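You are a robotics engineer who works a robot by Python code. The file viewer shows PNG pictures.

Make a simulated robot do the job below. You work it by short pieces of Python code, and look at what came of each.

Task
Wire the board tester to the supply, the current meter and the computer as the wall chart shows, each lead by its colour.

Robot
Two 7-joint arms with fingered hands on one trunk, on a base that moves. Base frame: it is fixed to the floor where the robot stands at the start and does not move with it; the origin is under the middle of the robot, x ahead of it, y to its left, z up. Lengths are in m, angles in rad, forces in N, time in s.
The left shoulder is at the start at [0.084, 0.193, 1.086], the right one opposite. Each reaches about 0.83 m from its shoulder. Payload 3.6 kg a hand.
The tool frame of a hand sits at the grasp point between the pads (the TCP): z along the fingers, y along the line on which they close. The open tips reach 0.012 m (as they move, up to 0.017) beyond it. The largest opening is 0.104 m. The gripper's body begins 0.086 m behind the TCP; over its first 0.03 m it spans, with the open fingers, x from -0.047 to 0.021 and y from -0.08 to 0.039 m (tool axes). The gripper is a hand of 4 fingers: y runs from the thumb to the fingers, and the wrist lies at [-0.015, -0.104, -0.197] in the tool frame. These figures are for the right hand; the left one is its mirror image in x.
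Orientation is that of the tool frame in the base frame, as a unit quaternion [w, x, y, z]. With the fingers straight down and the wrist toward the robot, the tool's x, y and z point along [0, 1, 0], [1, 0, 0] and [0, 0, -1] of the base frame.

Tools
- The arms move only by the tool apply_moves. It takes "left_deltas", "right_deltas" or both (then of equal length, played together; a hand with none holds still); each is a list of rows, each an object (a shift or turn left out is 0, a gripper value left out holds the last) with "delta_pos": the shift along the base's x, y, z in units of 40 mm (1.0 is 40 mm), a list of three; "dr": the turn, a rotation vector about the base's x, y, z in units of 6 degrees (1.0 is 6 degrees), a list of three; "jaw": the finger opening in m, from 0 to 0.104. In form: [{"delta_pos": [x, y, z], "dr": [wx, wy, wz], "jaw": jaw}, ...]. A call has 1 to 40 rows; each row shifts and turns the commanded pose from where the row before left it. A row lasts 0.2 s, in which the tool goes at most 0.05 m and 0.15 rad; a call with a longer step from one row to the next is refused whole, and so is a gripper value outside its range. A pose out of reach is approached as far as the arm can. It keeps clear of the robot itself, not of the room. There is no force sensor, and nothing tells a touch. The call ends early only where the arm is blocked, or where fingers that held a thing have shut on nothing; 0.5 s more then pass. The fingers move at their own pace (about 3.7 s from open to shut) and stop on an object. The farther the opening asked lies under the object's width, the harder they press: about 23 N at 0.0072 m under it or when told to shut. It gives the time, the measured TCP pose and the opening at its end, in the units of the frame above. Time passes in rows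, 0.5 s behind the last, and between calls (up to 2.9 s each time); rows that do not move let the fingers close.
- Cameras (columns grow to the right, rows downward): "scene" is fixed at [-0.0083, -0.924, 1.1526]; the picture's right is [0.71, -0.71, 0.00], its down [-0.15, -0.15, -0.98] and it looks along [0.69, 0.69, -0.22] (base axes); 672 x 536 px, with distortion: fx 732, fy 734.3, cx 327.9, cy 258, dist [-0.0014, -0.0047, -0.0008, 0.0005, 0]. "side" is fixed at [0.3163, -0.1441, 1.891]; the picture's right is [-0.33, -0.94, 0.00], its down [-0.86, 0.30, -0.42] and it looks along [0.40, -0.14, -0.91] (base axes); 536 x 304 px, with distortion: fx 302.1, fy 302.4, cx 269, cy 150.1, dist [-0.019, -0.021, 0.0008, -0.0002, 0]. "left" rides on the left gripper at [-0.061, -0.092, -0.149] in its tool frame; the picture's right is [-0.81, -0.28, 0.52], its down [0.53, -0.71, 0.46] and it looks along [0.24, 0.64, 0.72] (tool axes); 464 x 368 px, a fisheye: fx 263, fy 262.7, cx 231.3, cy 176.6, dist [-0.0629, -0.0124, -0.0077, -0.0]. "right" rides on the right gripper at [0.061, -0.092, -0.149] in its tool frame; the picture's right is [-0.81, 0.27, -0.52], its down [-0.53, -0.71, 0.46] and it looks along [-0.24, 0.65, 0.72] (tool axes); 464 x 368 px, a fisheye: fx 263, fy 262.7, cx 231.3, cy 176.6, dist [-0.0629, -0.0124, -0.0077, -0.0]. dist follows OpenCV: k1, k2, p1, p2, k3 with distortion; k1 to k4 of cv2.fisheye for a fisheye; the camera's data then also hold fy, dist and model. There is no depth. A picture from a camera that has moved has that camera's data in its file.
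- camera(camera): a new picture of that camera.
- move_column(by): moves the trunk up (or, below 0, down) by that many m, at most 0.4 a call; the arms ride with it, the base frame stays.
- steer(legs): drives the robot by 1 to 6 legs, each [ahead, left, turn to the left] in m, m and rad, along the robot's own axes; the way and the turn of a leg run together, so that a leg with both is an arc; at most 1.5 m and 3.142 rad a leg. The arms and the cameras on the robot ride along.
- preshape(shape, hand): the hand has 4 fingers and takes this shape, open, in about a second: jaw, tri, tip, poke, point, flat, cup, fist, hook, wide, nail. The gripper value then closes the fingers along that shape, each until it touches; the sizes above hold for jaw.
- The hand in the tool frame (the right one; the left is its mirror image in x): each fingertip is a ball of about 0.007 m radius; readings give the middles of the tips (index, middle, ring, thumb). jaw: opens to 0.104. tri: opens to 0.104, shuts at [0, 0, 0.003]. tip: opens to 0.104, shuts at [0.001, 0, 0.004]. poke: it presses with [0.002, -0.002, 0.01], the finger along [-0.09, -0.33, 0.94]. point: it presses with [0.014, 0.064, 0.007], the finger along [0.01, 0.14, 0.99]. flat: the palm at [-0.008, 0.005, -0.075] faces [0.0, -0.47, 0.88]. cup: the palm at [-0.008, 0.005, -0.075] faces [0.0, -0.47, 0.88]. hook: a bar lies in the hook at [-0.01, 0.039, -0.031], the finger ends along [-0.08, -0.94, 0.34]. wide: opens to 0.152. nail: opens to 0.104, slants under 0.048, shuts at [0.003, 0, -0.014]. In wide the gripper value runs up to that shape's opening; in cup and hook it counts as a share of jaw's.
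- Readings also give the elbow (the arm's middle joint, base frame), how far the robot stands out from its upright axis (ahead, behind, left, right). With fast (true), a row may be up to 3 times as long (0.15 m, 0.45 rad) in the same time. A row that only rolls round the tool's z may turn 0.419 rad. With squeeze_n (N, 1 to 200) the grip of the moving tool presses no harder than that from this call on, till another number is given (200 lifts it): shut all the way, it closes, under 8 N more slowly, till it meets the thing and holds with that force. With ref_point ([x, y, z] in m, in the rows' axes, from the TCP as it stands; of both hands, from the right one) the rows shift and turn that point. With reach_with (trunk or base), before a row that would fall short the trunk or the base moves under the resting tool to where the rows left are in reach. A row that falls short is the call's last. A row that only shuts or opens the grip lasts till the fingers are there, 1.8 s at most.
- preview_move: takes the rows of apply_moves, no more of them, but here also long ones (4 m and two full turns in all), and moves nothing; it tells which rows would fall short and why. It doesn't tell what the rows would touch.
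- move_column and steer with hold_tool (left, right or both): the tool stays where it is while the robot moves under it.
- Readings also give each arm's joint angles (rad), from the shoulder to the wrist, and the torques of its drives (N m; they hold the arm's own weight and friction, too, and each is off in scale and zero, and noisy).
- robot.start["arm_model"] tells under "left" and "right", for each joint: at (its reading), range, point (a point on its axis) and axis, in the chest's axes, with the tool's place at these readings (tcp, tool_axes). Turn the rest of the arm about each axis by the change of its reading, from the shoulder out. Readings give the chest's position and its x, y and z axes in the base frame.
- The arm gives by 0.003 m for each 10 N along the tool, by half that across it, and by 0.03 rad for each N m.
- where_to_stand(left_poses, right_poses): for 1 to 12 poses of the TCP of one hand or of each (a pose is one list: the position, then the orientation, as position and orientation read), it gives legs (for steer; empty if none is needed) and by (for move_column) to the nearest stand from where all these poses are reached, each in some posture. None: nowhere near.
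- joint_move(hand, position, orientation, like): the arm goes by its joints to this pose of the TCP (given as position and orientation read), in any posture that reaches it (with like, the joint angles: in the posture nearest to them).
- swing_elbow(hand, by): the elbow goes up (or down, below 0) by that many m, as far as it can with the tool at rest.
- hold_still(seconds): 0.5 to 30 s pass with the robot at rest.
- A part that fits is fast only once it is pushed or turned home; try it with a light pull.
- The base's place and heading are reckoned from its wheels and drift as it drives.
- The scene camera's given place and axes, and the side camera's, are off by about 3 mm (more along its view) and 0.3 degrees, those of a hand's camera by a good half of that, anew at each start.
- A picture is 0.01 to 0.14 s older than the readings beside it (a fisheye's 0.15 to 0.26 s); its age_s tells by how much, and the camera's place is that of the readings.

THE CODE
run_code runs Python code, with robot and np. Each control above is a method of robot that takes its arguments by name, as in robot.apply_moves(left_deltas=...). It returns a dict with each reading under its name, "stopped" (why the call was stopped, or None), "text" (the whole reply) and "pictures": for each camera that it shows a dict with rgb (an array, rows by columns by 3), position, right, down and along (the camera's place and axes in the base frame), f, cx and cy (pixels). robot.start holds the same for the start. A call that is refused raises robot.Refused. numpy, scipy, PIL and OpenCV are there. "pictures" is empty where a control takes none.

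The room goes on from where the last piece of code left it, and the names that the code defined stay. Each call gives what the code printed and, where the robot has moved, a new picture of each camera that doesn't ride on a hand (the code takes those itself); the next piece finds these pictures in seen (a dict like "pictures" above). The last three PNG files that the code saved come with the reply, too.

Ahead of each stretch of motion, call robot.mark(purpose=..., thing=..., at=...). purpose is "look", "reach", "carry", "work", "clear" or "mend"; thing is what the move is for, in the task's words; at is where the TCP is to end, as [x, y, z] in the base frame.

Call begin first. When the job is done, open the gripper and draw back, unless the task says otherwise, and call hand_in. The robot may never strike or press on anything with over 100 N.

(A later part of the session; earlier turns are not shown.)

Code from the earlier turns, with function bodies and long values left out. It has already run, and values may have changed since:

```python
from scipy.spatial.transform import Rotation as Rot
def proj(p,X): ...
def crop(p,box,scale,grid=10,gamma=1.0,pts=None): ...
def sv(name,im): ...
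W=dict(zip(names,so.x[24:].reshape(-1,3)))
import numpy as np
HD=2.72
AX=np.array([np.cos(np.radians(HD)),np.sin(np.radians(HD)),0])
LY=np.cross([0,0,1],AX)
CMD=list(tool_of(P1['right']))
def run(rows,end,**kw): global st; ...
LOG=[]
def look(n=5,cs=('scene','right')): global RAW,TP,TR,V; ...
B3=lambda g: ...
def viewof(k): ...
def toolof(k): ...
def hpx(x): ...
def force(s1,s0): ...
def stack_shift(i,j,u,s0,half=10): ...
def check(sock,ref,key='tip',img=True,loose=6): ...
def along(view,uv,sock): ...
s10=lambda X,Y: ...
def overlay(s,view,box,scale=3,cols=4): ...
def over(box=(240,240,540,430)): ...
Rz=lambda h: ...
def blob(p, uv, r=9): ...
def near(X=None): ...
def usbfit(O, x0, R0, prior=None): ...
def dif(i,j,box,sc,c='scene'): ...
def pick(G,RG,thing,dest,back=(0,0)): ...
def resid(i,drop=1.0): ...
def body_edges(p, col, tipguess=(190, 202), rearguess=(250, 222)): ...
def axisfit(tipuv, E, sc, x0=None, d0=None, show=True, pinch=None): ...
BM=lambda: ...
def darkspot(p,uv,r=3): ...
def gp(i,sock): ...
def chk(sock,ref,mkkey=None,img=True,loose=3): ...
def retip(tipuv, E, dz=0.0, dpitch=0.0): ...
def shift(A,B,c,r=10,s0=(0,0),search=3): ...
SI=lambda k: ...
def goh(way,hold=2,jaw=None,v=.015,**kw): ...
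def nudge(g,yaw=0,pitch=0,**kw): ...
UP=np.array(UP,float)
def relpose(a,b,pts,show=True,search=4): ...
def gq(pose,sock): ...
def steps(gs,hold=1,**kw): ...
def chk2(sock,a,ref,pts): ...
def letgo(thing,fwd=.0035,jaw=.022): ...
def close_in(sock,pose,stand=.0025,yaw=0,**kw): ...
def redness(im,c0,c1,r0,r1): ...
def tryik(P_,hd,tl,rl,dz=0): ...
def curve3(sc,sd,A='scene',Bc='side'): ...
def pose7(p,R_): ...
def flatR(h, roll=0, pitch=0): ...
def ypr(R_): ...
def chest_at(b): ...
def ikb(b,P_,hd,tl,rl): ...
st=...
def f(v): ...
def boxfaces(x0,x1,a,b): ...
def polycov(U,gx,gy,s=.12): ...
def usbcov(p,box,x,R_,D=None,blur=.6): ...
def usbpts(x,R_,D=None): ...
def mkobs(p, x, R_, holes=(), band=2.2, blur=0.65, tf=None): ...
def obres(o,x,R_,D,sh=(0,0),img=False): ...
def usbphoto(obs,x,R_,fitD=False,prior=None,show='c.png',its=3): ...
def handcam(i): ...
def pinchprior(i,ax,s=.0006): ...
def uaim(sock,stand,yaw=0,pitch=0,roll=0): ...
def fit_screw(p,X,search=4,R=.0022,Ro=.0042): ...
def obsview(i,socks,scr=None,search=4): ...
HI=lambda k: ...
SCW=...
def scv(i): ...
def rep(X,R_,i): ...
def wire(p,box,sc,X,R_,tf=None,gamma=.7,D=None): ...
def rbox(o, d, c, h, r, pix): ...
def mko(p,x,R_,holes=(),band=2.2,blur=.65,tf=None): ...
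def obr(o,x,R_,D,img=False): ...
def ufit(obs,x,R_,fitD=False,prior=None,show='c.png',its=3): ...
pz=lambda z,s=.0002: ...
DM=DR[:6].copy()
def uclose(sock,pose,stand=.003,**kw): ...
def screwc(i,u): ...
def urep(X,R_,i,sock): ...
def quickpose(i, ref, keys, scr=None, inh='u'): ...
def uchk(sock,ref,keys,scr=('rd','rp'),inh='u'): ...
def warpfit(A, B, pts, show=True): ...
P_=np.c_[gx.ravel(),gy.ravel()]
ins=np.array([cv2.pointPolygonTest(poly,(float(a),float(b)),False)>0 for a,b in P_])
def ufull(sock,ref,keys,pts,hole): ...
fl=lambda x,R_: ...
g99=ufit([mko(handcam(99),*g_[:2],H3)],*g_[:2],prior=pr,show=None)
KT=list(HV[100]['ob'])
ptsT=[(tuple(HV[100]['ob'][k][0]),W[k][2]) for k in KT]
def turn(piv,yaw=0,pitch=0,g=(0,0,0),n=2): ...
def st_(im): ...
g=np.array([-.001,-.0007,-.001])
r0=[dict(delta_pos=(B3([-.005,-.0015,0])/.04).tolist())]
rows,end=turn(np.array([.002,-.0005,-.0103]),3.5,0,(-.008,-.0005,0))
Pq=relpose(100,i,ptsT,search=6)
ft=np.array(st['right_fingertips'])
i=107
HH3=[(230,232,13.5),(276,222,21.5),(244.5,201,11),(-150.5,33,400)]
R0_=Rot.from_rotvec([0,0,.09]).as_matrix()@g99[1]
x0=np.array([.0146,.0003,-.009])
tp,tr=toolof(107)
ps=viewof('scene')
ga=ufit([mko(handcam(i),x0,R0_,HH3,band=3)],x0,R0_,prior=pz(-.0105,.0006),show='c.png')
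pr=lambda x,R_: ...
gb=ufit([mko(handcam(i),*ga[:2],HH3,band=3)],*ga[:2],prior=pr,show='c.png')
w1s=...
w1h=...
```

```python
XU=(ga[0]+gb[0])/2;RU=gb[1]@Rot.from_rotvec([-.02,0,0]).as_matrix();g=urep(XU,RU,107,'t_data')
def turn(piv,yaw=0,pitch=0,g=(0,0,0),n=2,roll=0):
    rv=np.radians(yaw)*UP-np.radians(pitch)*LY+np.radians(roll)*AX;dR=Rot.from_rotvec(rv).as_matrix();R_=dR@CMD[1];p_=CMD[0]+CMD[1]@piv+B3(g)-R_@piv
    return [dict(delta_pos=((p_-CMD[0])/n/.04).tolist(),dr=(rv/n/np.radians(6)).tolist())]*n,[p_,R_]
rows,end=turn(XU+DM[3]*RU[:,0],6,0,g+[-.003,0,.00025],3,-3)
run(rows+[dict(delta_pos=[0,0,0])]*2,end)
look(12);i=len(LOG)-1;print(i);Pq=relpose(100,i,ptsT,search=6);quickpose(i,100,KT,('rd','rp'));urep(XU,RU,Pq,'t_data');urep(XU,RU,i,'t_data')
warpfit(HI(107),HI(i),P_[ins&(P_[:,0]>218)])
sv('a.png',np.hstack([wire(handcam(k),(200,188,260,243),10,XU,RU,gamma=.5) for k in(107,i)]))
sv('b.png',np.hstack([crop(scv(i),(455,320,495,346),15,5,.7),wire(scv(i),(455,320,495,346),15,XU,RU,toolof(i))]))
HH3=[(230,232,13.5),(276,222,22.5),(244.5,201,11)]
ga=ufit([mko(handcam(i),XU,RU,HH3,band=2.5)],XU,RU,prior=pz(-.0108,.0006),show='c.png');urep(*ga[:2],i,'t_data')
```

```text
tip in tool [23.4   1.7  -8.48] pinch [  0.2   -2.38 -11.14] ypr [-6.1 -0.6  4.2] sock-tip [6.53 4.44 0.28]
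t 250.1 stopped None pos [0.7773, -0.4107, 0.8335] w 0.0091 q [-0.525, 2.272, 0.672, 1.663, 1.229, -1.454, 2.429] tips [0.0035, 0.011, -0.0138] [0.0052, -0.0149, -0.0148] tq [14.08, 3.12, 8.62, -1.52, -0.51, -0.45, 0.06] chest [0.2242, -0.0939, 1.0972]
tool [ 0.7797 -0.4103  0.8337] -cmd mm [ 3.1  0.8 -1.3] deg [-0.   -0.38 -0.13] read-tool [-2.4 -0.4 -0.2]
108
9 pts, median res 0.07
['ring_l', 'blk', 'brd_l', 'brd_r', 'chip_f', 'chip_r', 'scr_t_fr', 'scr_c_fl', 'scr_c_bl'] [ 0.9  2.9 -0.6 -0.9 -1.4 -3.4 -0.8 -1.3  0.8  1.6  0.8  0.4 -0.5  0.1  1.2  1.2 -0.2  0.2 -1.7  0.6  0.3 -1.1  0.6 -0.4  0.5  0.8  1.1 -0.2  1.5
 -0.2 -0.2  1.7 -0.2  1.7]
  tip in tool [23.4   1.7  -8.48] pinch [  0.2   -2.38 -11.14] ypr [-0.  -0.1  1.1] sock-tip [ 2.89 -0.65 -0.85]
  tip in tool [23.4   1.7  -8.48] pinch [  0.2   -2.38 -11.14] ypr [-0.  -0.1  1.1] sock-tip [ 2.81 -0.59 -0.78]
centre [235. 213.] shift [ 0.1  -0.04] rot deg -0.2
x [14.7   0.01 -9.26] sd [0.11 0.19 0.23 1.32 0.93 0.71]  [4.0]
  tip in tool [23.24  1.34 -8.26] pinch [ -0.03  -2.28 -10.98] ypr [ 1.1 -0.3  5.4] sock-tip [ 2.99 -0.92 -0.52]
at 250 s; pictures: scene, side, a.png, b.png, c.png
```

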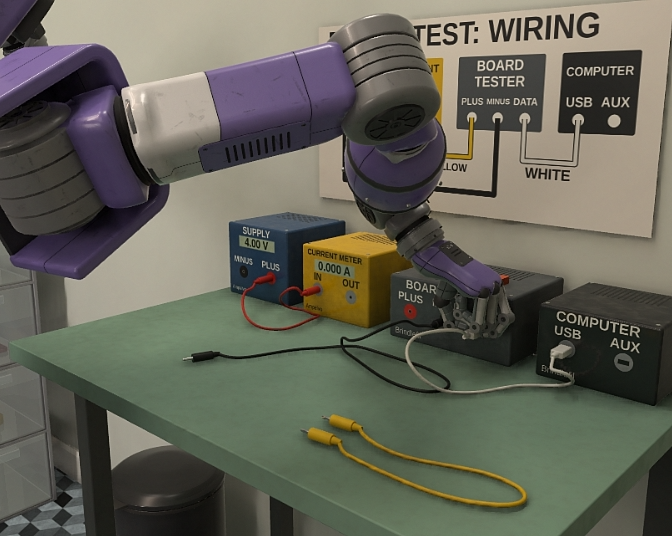

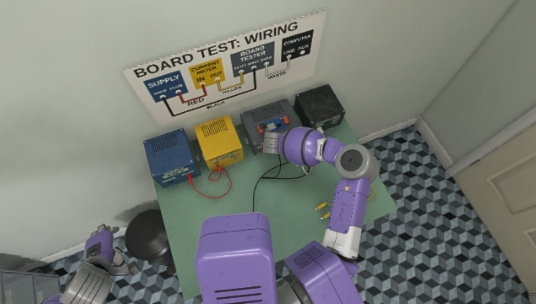

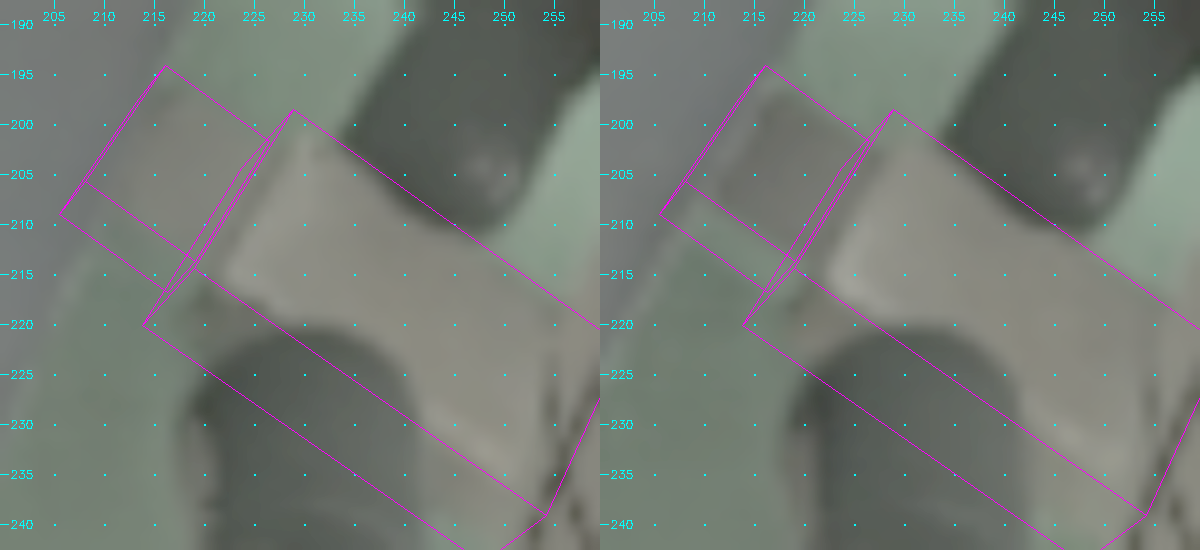

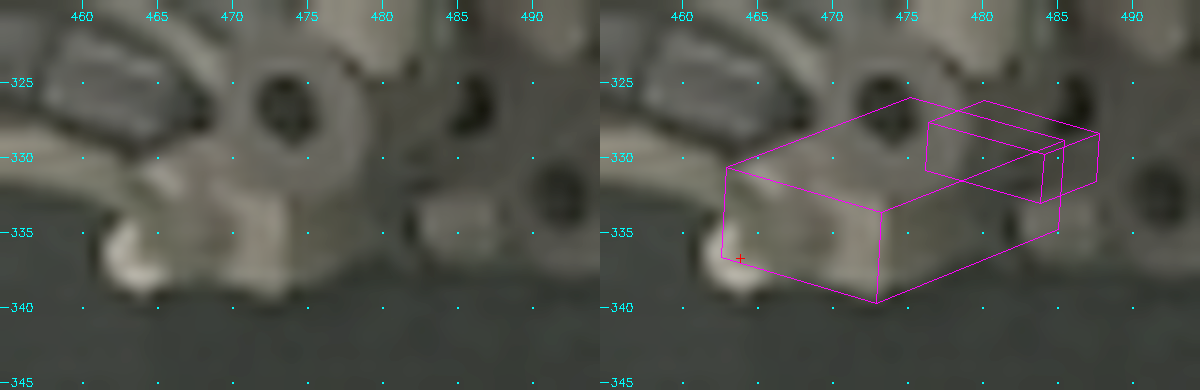

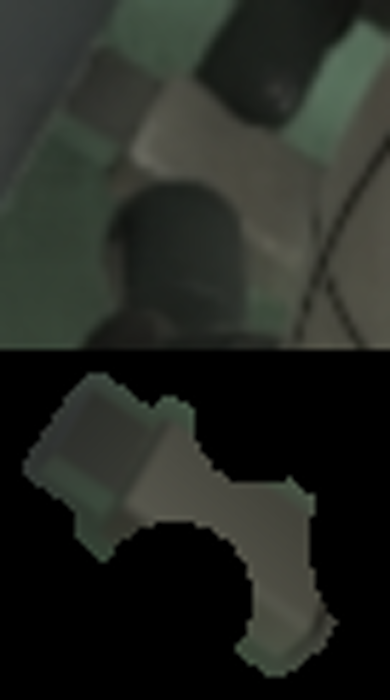

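```python
i=108;tp,tr=toolof(i);hc=handcam(i)
x0=XU+[-.0012,-.0002,0];R0_=Rot.from_rotvec([0,0,-.04]).as_matrix()@RU
HH4=HH3+[(212.7-.853*400,200-.522*400,400.3)]
ga=ufit([mko(hc,x0,R0_,HH4,band=2.5)],x0,R0_,prior=pz(-.0108,.0006),show='c.png');urep(*ga[:2],i,'t_data')
pr=lambda x,R_:np.r_[(proj(ps,tp+tr@(x-.037*R_[:,0]))-[463.8,336.6])/[.6,.4],(proj(ps,tp+tr@(x+R_@[-.028,-.0041,.008]))-[473.3,339.5])/[.6,.35],(proj(ps,tp+tr@(x+R_@[-.028,.0041,-.008]))-[463.3,330.3])/[.6,.4],(proj(hc,x+R_@[.0087,.00225,.006])-[216.6,196.2])/.3,(proj(hc,x+R_@[.0087,.00225,-.006])-[210,206.8])/.3]
gb=ufit([mko(hc,x0,R0_,HH4,band=2.5)],x0,R0_,prior=pr,show='c.png');urep(*gb[:2],i,'t_data');print(np.round(pr(*gb[:2]),1))
def st2(im): im=im.astype(float);lo,hi=np.percentile(im[190:225,205:235],[1,99.5]);return np.clip((im-lo*.7)/(hi-lo*.7)*255,0,255).astype(np.uint8)
hc2=dict(hc,rgb=st2(hc['rgb']))
sv('a.png',np.hstack([crop(hc2,(200,188,260,243),10,5,.8),wire(hc2,(200,188,260,243),10,*gb[:2],gamma=.8)]))
sv('b.png',np.hstack([wire(scv(i),(455,320,495,346),15,*g[:2],toolof(i)) for g in(ga,gb)]))
```

```text
x [13.47  0.36 -9.08] sd [0.1  0.13 0.19 1.17 0.71 0.53]  [4.0]
  tip in tool [22.02  1.57 -8.01] pinch [ -1.27  -1.72 -10.91] ypr [ 1.8 -0.8  5. ] sock-tip [ 4.14 -0.51 -0.17]
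x [13.54  0.15 -9.23] sd [0.09 0.12 0.17 0.87 0.47 0.35]  [4.0]
  tip in tool [22.05  1.42 -7.95] pinch [ -1.13  -2.04 -11.42] ypr [ 1.3 -2.1  5.6] sock-tip [ 4.11 -0.66 -0.1 ]
[ 0.4 -0.3 -1.1  1.5 -0.2 -0.3  0.4 -1.4 -0.7  0.2]
at 250 s; pictures: c.png, a.png, b.png
```

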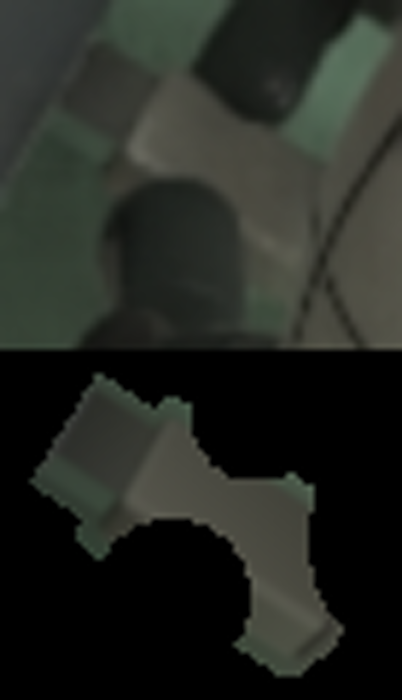

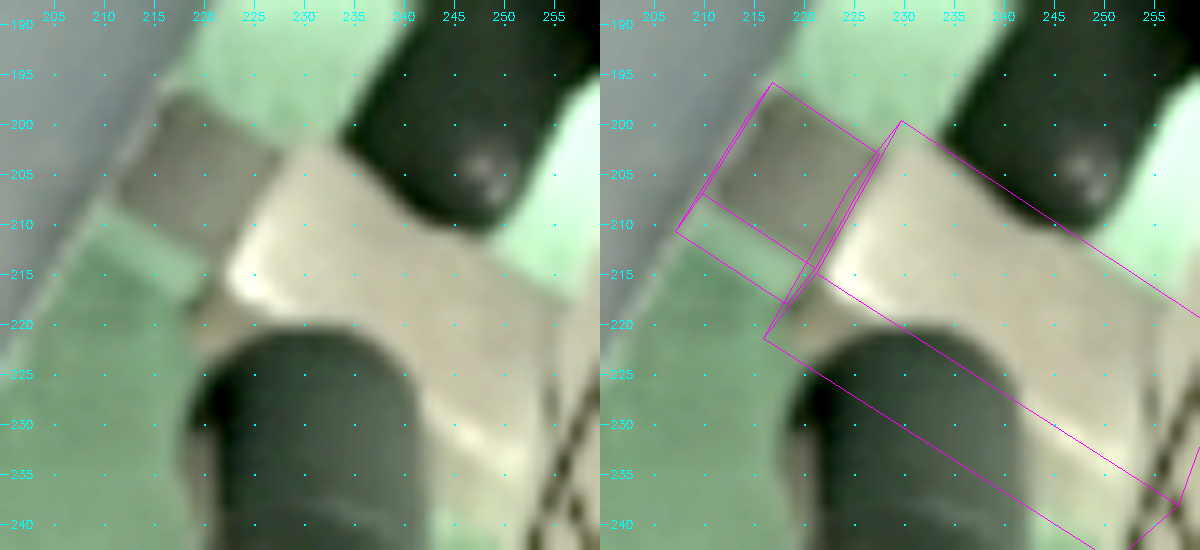

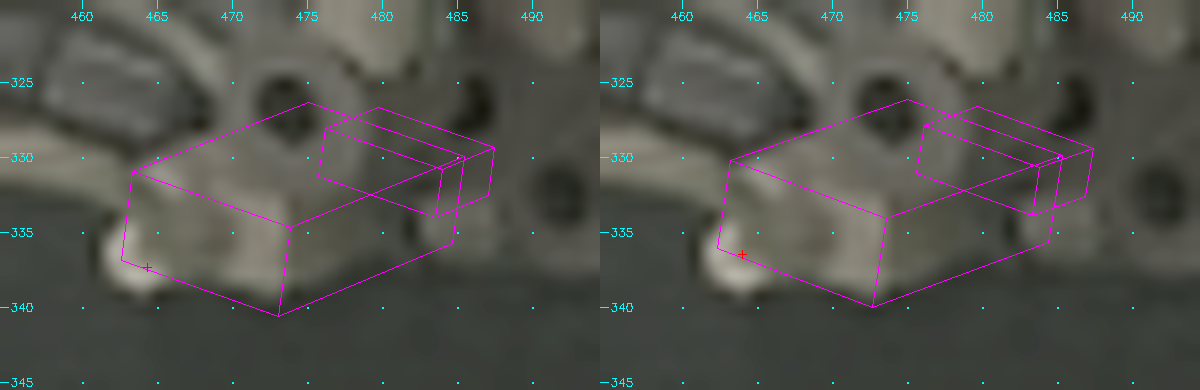

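```python
XU=(ga[0]+gb[0])/2;RU=gb[1]@Rot.from_rotvec([-.055,0,0]).as_matrix();urep(XU,RU,108,'t_data')
robot.mark(purpose='work',thing='white lead into tester DATA',at=(CMD[0]+.013*AX).tolist())
rows,end=turn(XU+DM[3]*RU[:,0],0,0,(.001,-.0003,0),1,-2)
run(rows+[dict(delta_pos=(.0018*AX/.04).tolist())]+[dict(delta_pos=[0,0,0])]*1,[end[0]+.0018*AX,end[1]])
def uq(ref=108):
    global Pq
    look(10);i=len(LOG)-1;print(i);Pq=relpose(100,i,ptsT,search=6);quickpose(i,100,KT,('rd','rp'));urep(XU,RU,Pq,'t_data');force(st,LOG[ref][0])
    print('in hand',[(np.round(s[0],2).tolist(),round(s[1],2)) for s in[shift(HI(ref),HI(i),c,r) for c,r in[((226,212),6),((235,226),7),((245,206),7),((251,215),5)]]],'rear in scene',shift(SI(ref),SI(i),(467,336),5),'hand in scene',np.round(SCW[i]['rp']-SCW[ref]['rp'],2))
    sv('a.png',np.hstack([crop(HI(k),(200,188,260,243),10,5,.5) for k in(ref,i)]))
    sv('b.png',np.hstack([wire(scv(k),(455,320,495,346),15,XU,RU,toolof(k)) for k in(ref,i)]));return i
uq()
```

```text
tip in tool [22.02  1.53 -7.88] pinch [ -1.17  -1.93 -11.35] ypr [ 1.3 -2.1  2.4] sock-tip [ 4.13 -0.55 -0.03]
t 251.0 stopped None pos [0.7789, -0.4101, 0.8339] w 0.0091 q [-0.538, 2.3, 0.665, 1.648, 1.222, -1.47, 2.438] tips [0.0035, 0.011, -0.0138] [0.0051, -0.0141, -0.0153] tq [14.45, 2.45, 8.25, -1.45, -0.58, -0.45, 0.07] chest [0.2241, -0.0941, 1.0972]
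tool [ 0.7803 -0.4117  0.8342] -cmd mm [ 1.  -0.  -0.9] deg [-0.19 -0.21 -0.15] read-tool [-1.4  1.6 -0.3]
109
9 pts, median res 0.06
['ring_l', 'blk', 'brd_l', 'brd_r', 'chip_f', 'chip_r', 'scr_t_fr', 'scr_c_fl', 'scr_c_bl'] [ 0.4  2.9 -1.6 -0.5 -1.1 -2.8 -0.4 -2.2  1.1  1.6  0.5 -0.2  0.4  0.8  0.6  1.2  0.4  0.5  0.1  1.7 -0.1 -1.   0.5 -0.2  1.7 -0.2  0.5  0.   0.9
  0.6 -1.8  1.1 -1.6  1.3]
  tip in tool [22.02  1.53 -7.88] pinch [ -1.17  -1.93 -11.35] ypr [ 1.2 -2.3  0.3] sock-tip [ 1.71 -0.67  0.03]
push force est [ 0.4 -0.6 -0.3]
in hand [([1.36, 0.2], np.float64(0.94)), ([1.16, 0.11], np.float64(0.99)), ([0.06, -0.26], np.float64(0.99)), ([-0.35, 0.13], np.float64(0.95))] rear in scene (array([ 1.5507, -0.1316]), np.float64(0.9659443149948771)) hand in scene [ 0.91 -1.11]
at 251 s; pictures: scene, side, a.png, b.png
```

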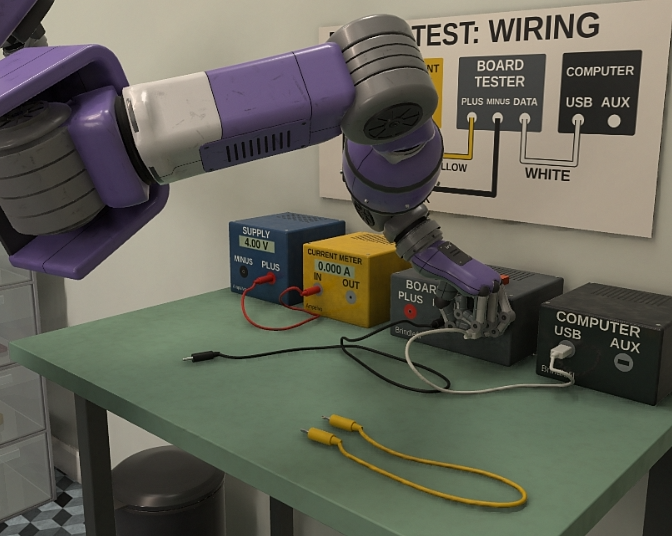

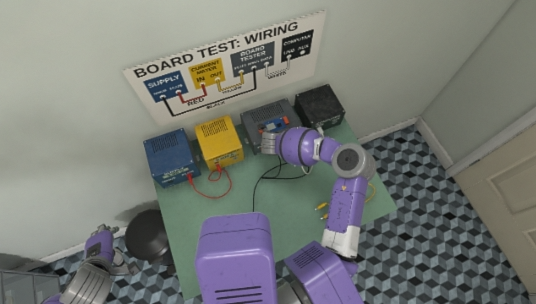

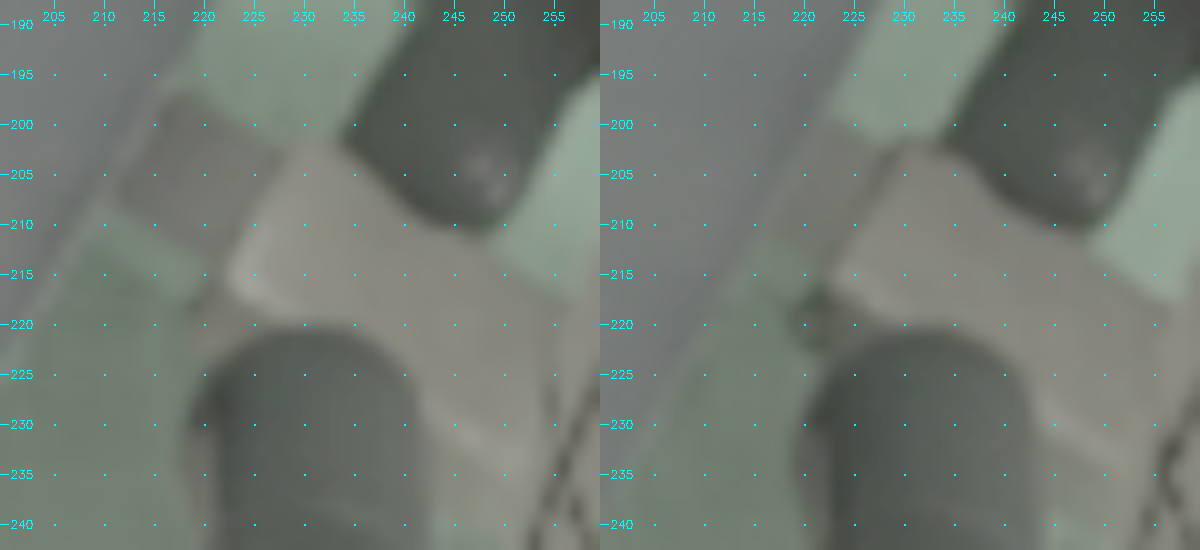

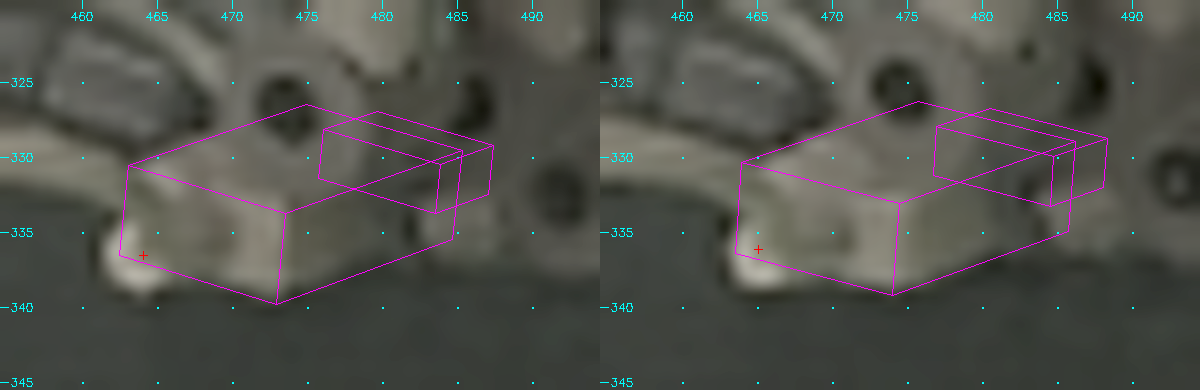

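```python
steps([[.0005,-.0011,.0001],[.0012,0,0],[.0018,0,0],[.002,0,0],[.002,0,0]],hold=2)
uq()
```

```text
t 252.4 stopped None pos [0.7861, -0.4124, 0.8325] w 0.0094 q [-0.553, 2.313, 0.668, 1.609, 1.229, -1.457, 2.419] tips [0.0029, 0.0108, -0.0138] [0.0024, -0.0145, -0.0151] tq [16.86, 3.71, 10.34, -2.73, -1.65, 0.22, 0.24] chest [0.2237, -0.094, 1.0972]
tool [ 0.788  -0.413   0.8325] -cmd mm [ 1.1 -0.6 -2.7] deg [-0.24  0.01 -0.25] read-tool [-1.9  0.6 -0. ]
110
8 pts, median res 0.04
['ring_l', 'blk', 'brd_r', 'chip_f', 'chip_r', 'scr_t_fr', 'scr_c_fl', 'scr_c_bl'] [ 0.3  0.3 -1.  -0.1 -1.7 -1.4  1.2  0.5  0.  -0.5  0.4  1.2  0.3  0.7  0.6 -0.2 -1.4  0.3  0.7  0.1 -0.6  0.1  0.9 -0.3  0.8 -0.3  1.5  0.1 -0.4
  1.2 -0.4  1.6]
  tip in tool [22.02  1.53 -7.88] pinch [ -1.17  -1.93 -11.35] ypr [ 1.1 -2.3  0.3] sock-tip [-4.82  2.21  1.36]
push force est [5.6 0.6 2.2]
in hand [([7.46, 2.38], np.float64(0.83)), ([4.53, 1.16], np.float64(0.98)), ([0.03, -0.44], np.float64(0.98)), ([0.44, -0.91], np.float64(0.94))] rear in scene (array([-1.6096,  0.2743]), np.float64(0.35344375221205393)) hand in scene [ 5.08 -1.08]
at 252 s; pictures: scene, side, a.png, b.png
```

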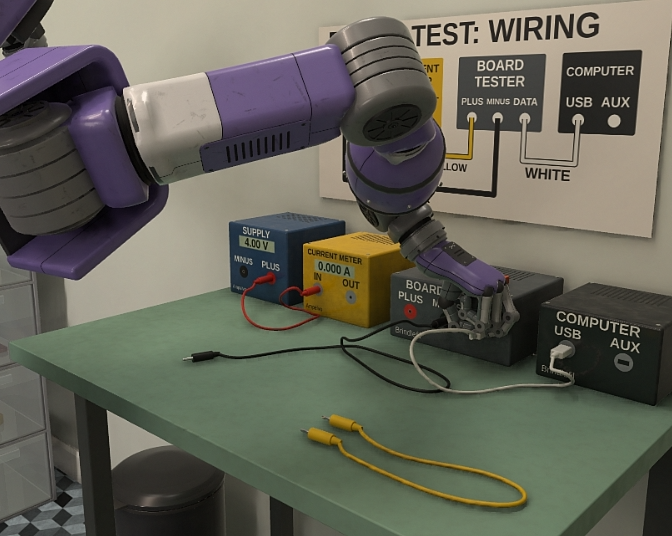

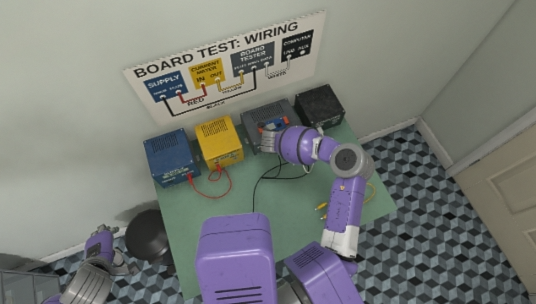

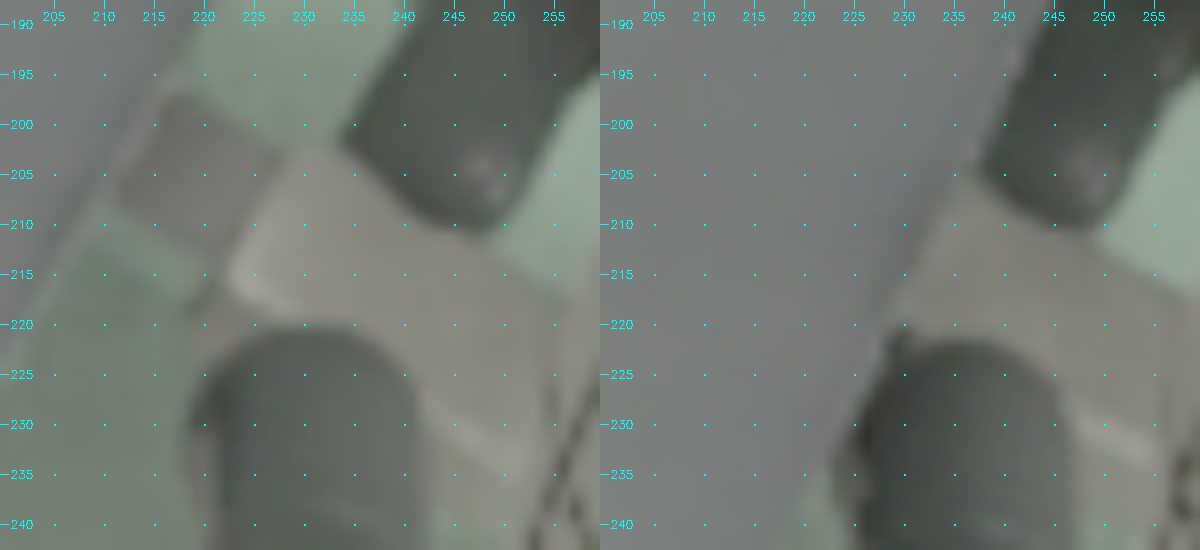

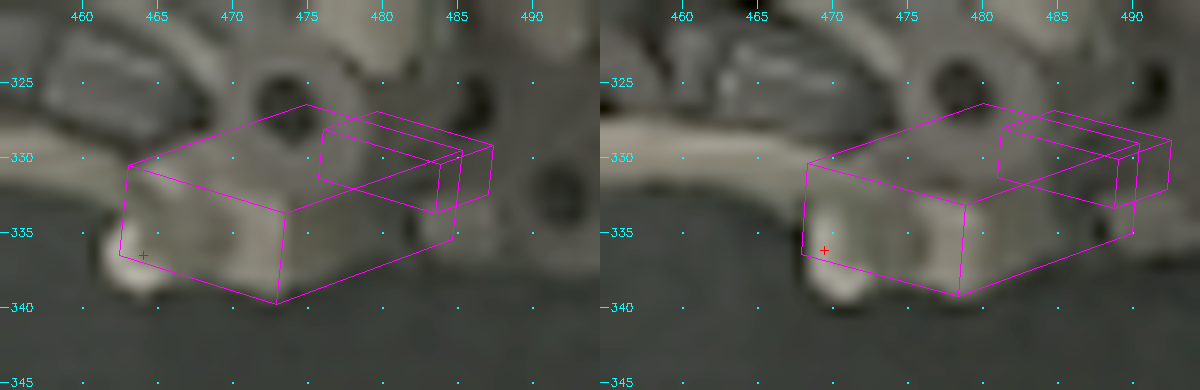

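```python
rows,end=turn(np.array([.0027,-.0012,-.0108]),-3,0,(.0008,.0012,0),1)
gs=[[.002,.0004,0],[.0023,.0005,0],[.0023,.0005,0],[.0023,.0005,0]]
run(rows+[dict(delta_pos=(B3(g)/.04).tolist()) for g in gs]+[dict(delta_pos=[0,0,0])]*2,[end[0]+B3(np.sum(gs,0)),end[1]])
i=uq()
sv('c.png',np.hstack([wire(scv(i),(458,318,498,344),15,W['t_data']+B3([0,.0003,.0004]),flatR(HD)),wire(viewof(i),(220,195,280,234),10,W['t_data']+B3([0,.0003,.0004]),flatR(HD),gamma=.5)]))
```

```text
t 253.9 stopped None pos [0.7915, -0.412, 0.8329] w 0.0096 q [-0.581, 2.349, 0.684, 1.545, 1.272, -1.473, 2.433] tips [0.0025, 0.0122, -0.0125] [-0.0008, -0.0132, -0.0164] tq [19.67, 5.24, 14.23, -3.39, -2.66, 2.25, 0.36] chest [0.2219, -0.0932, 1.0972]
tool [ 0.7925 -0.411   0.8322] -cmd mm [-3.8 -2.3 -3. ] deg [-0.15 -0.18 -0.48] read-tool [-1.  -1.   0.7]
111
9 pts, median res 0.09
['ring_l', 'blk', 'brd_l', 'brd_r', 'chip_f', 'chip_r', 'scr_t_fr', 'scr_c_fl', 'scr_c_bl'] [ 1.7  3.2 -1.2 -0.6 -3.3 -4.4 -0.7 -1.9  2.   2.2  0.5 -0.1  2.4  1.6 -1.1  0.5 -0.5  0.1 -0.6  0.3 -0.1 -1.1  0.8 -0.2  0.2  1.2 -0.6 -0.8  0.7
 -0.1 -0.6  1.5 -0.5  1.9]
  tip in tool [22.02  1.53 -7.88] pinch [ -1.17  -1.93 -11.35] ypr [-2.  -2.3  0.4] sock-tip [-9.93  1.75  1.93]
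push force est [14.2  5.5  2.3]
in hand [([-1.75, 2.63], np.float64(0.09)), ([14.77, 8.89], np.float64(0.77)), ([13.87, -9.72], np.float64(0.51)), ([0.87, -2.57], np.float64(0.9))] rear in scene (array([-1.3515, -0.0802]), np.float64(0.3680979188340502)) hand in scene [ 4.32 -1.91]
at 254 s; pictures: scene, side, a.png, b.png, c.png
```

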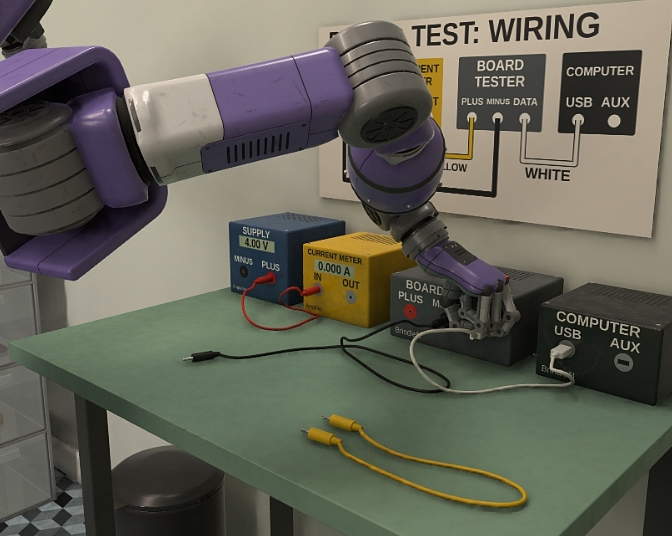

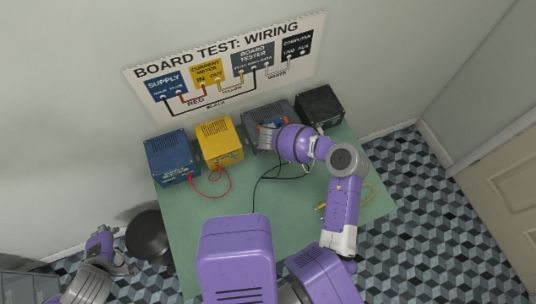

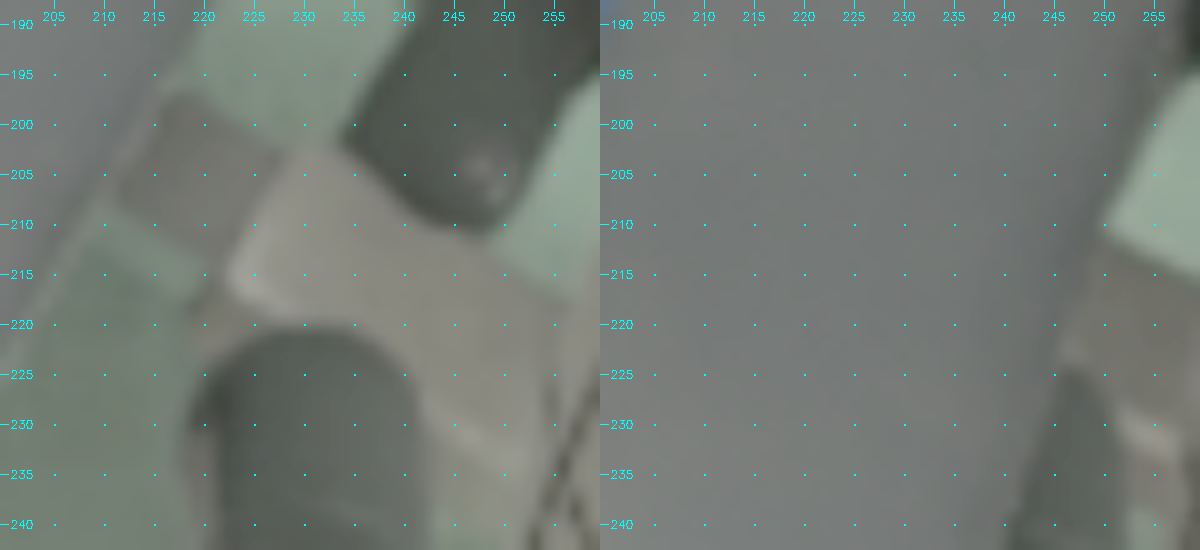

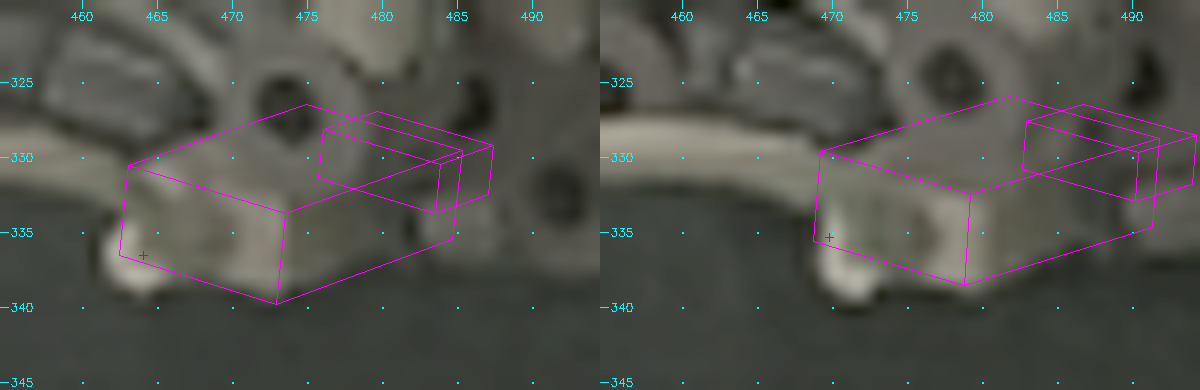

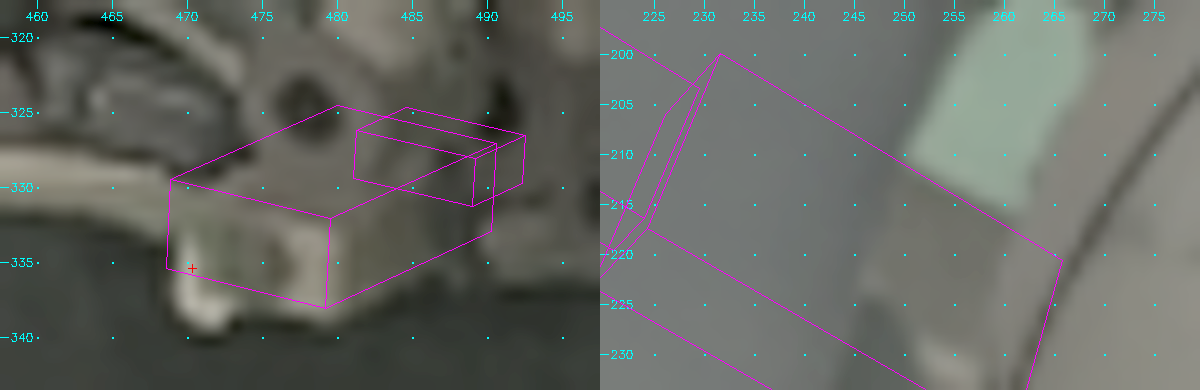

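```python
import inspect
steps([[.0014,.0003,.0003],[.0014,.0003,.0003]],hold=2)
uq()
```

```text
t 254.8 stopped None pos [0.7925, -0.4106, 0.8332] w 0.0096 q [-0.583, 2.351, 0.686, 1.539, 1.274, -1.471, 2.433] tips [0.0025, 0.0122, -0.0125] [-0.0008, -0.0132, -0.0164] tq [20.69, 5.83, 15.6, -4.16, -3.04, 2.65, 0.37] chest [0.2217, -0.0934, 1.0972]
tool [ 0.7932 -0.4113  0.8332] -cmd mm [-5.9 -3.3 -2.5] deg [-0.23 -0.21 -0.57] read-tool [-0.7  0.7 -0. ]
112
8 pts, median res 0.11
['ring_l', 'blk', 'brd_l', 'brd_r', 'chip_f', 'chip_r', 'scr_c_fl', 'scr_c_bl'] [ 1.6  3.1 -1.7 -0.3 -2.9 -3.9 -1.2 -1.7  2.6  2.1  0.7 -0.7  0.5  1.3  0.   0.3 -0.2  0.6 -0.6 -0.3  0.4  0.3  0.6 -0.3 -0.6 -0.8  1.   0.4  0.1
  1.6  0.2  1.7]
  tip in tool [22.02  1.53 -7.88] pinch [ -1.17  -1.93 -11.35] ypr [-2.1 -2.2  0.4] sock-tip [-11.14   1.74   1.65]
push force est [16.4  6.6  3.5]
in hand [([-2.46, 3.37], np.float64(0.29)), ([-6.05, -1.99], np.float64(-0.6)), ([5.44, 3.86], np.float64(0.25)), ([2.89, -1.51], np.float64(0.88))] rear in scene (array([-0.7504, -0.2687]), np.float64(0.34147888777010915)) hand in scene [ 4.55 -2.27]
at 255 s; pictures: scene, side, a.png, b.png
```

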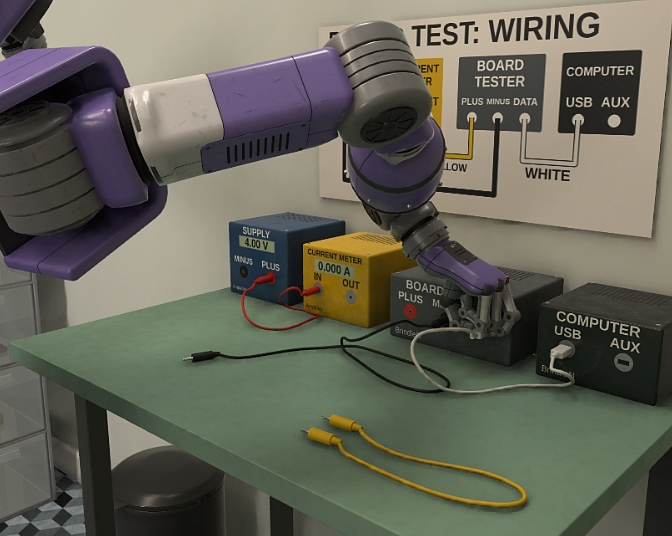

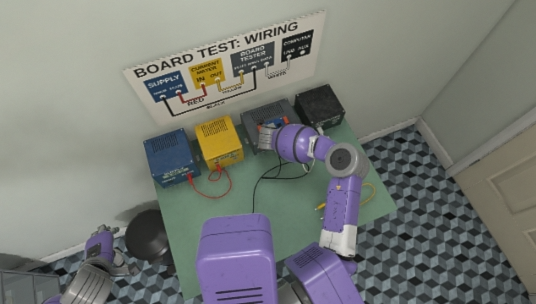

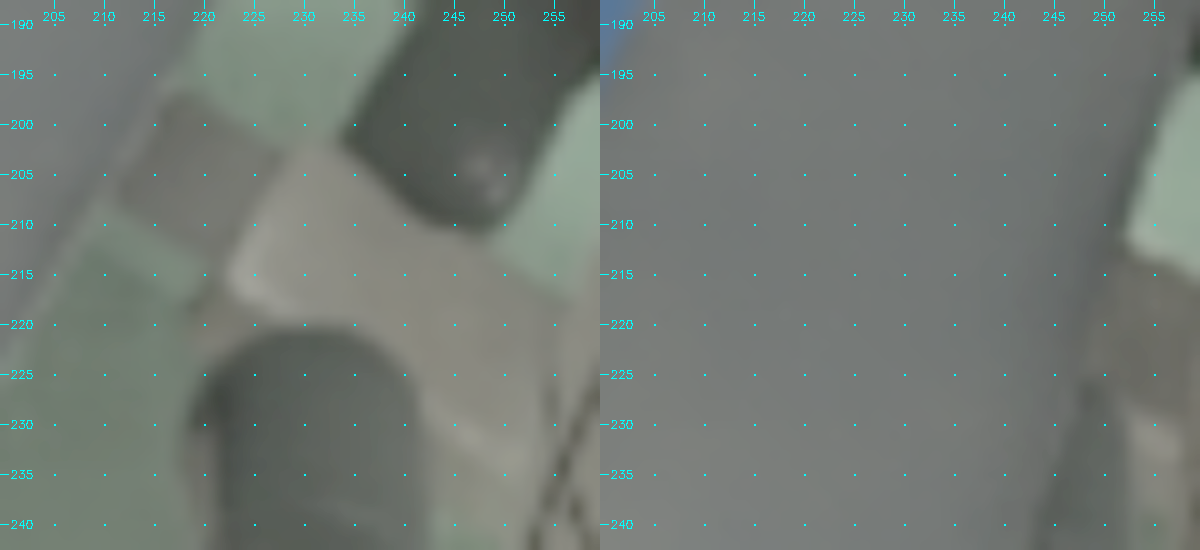

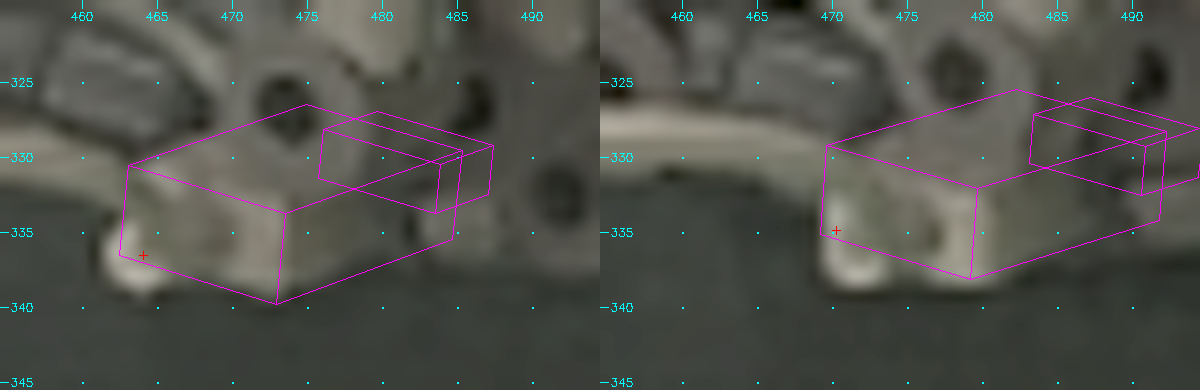

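```python
Xf=W['t_data']+B3([0,.0003,.0004])
for a,b in[(109,110),(110,111),(111,112)]:
    print(a,b,[ (np.round(s[0],2).tolist(),round(s[1],2)) for s in [shift(SI(a),SI(b),c,r) for c,r in[((472,336),4),((478,336),4),((475,335),6),((478,324),5)]]])
sv('a.png',np.hstack([wire(scv(k),(458,318,498,344),15,Xf,flatR(HD)) for k in(111,112)]))
sv('b.png',np.hstack([crop(HI(k),(225,188,305,260),8,5,.5) for k in(111,112)]))
```

```text
109 110 [([-2.79, 0.99], np.float64(0.73)), ([4.72, 0.13], np.float64(0.97)), ([4.79, 0.49], np.float64(0.93)), ([4.15, 0.03], np.float64(0.99))]
110 111 [([0.67, -0.17], np.float64(0.98)), ([0.36, -0.34], np.float64(0.97)), ([0.57, -0.24], np.float64(0.95)), ([-0.7, -0.94], np.float64(0.95))]
111 112 [([0.26, -0.57], np.float64(0.96)), ([0.3, -0.24], np.float64(0.98)), ([0.28, -0.42], np.float64(0.95)), ([0.28, -0.4], np.float64(0.97))]
at 255 s; pictures: a.png, b.png
```

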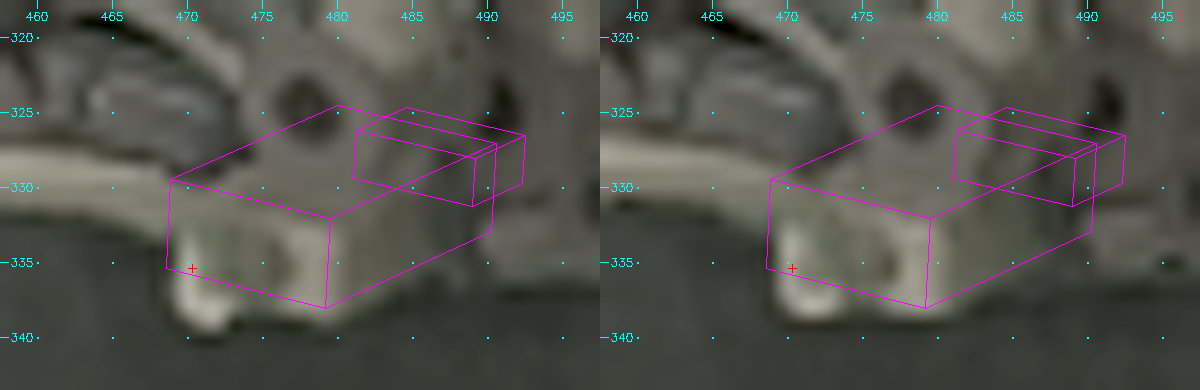

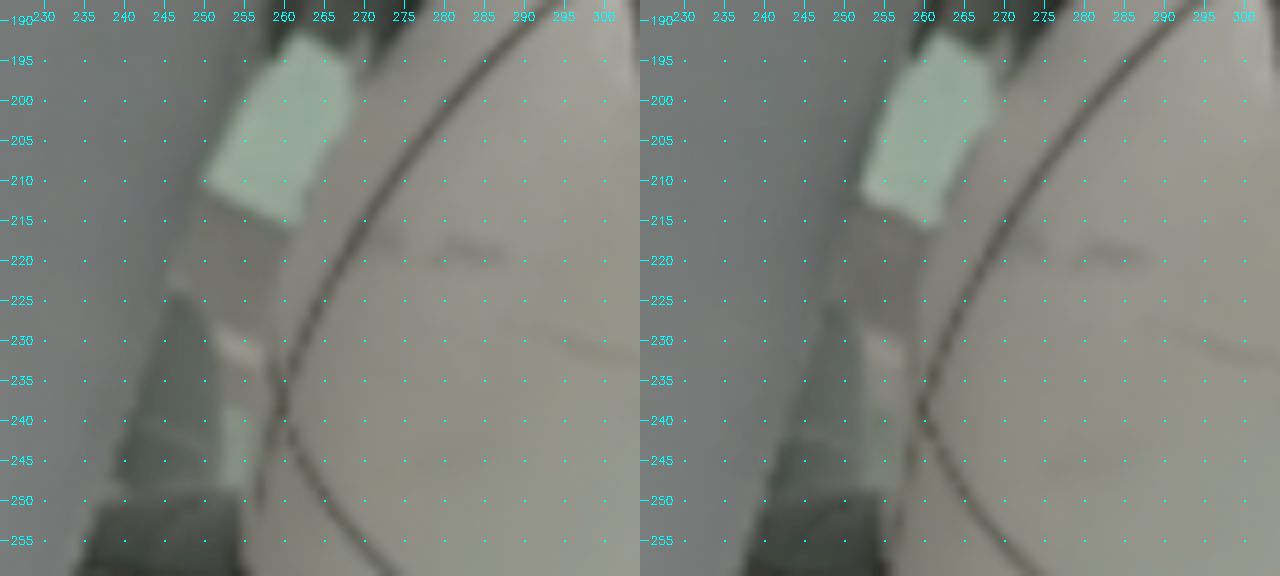

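```python
steps([[.0012,.0003,.0002],[.0012,.0003,.0002]],hold=2)
i=uq()
for a,b in[(112,i)]:
    print(a,b,[ (np.round(s[0],2).tolist(),round(s[1],2)) for s in [shift(SI(a),SI(b),c,r) for c,r in[((472,336),4),((478,336),4),((475,335),6),((478,324),5)]]])
sv('a.png',np.hstack([wire(scv(k),(458,318,498,344),15,Xf,flatR(HD)) for k in(112,i)]))
sv('b.png',np.hstack([crop(HI(k),(225,188,305,260),8,5,.5) for k in(112,i)]))
```

```text
t 255.7 stopped None pos [0.7932, -0.4106, 0.8321] w 0.0096 q [-0.586, 2.356, 0.688, 1.531, 1.274, -1.47, 2.44] tips [0.0025, 0.0122, -0.0125] [-0.0008, -0.0132, -0.0164] tq [22.05, 6.17, 16.4, -4.9, -3.88, 3.21, 0.23] chest [0.2216, -0.0937, 1.0974]
tool [ 0.7953 -0.4108  0.8315] -cmd mm [-6.1 -3.5 -4.7] deg [-0.15 -0.62 -0.85] read-tool [-2.1  0.2  0.6]
113
8 pts, median res 0.1
['ring_l', 'blk', 'brd_l', 'brd_r', 'chip_f', 'chip_r', 'scr_c_fl', 'scr_c_bl'] [ 1.3  3.  -1.   0.5 -2.5 -3.3 -1.7 -2.5  2.5  1.8  0.4 -1.   0.5  1.3  0.1 -0.  -0.5  0.2  1.1 -0.6  0.4 -0.1  1.7 -0.2  0.7 -0.9  0.7  1.2 -0.1
  1.6  0.2  1.7]
  tip in tool [22.02  1.53 -7.88] pinch [ -1.17  -1.93 -11.35] ypr [-2.5 -1.8  0.3] sock-tip [-12.73   2.03   1.7 ]
push force est [20.5  6.6  4. ]
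in hand [([-2.41, 2.43], np.float64(0.29)), ([8.28, -8.57], np.float64(-0.54)), ([-7.08, -0.04], np.float64(-0.2)), ([5.52, -0.63], np.float64(0.88))] rear in scene (array([-0.6596, -0.8002]), np.float64(0.3505601790312439)) hand in scene [ 4.9  -2.32]
112 113 [([0.56, -0.22], np.float64(0.97)), ([0.43, -0.36], np.float64(0.96)), ([0.55, -0.27], np.float64(0.94)), ([0.34, -0.1], np.float64(0.98))]
at 256 s; pictures: scene, side, a.png, b.png
```

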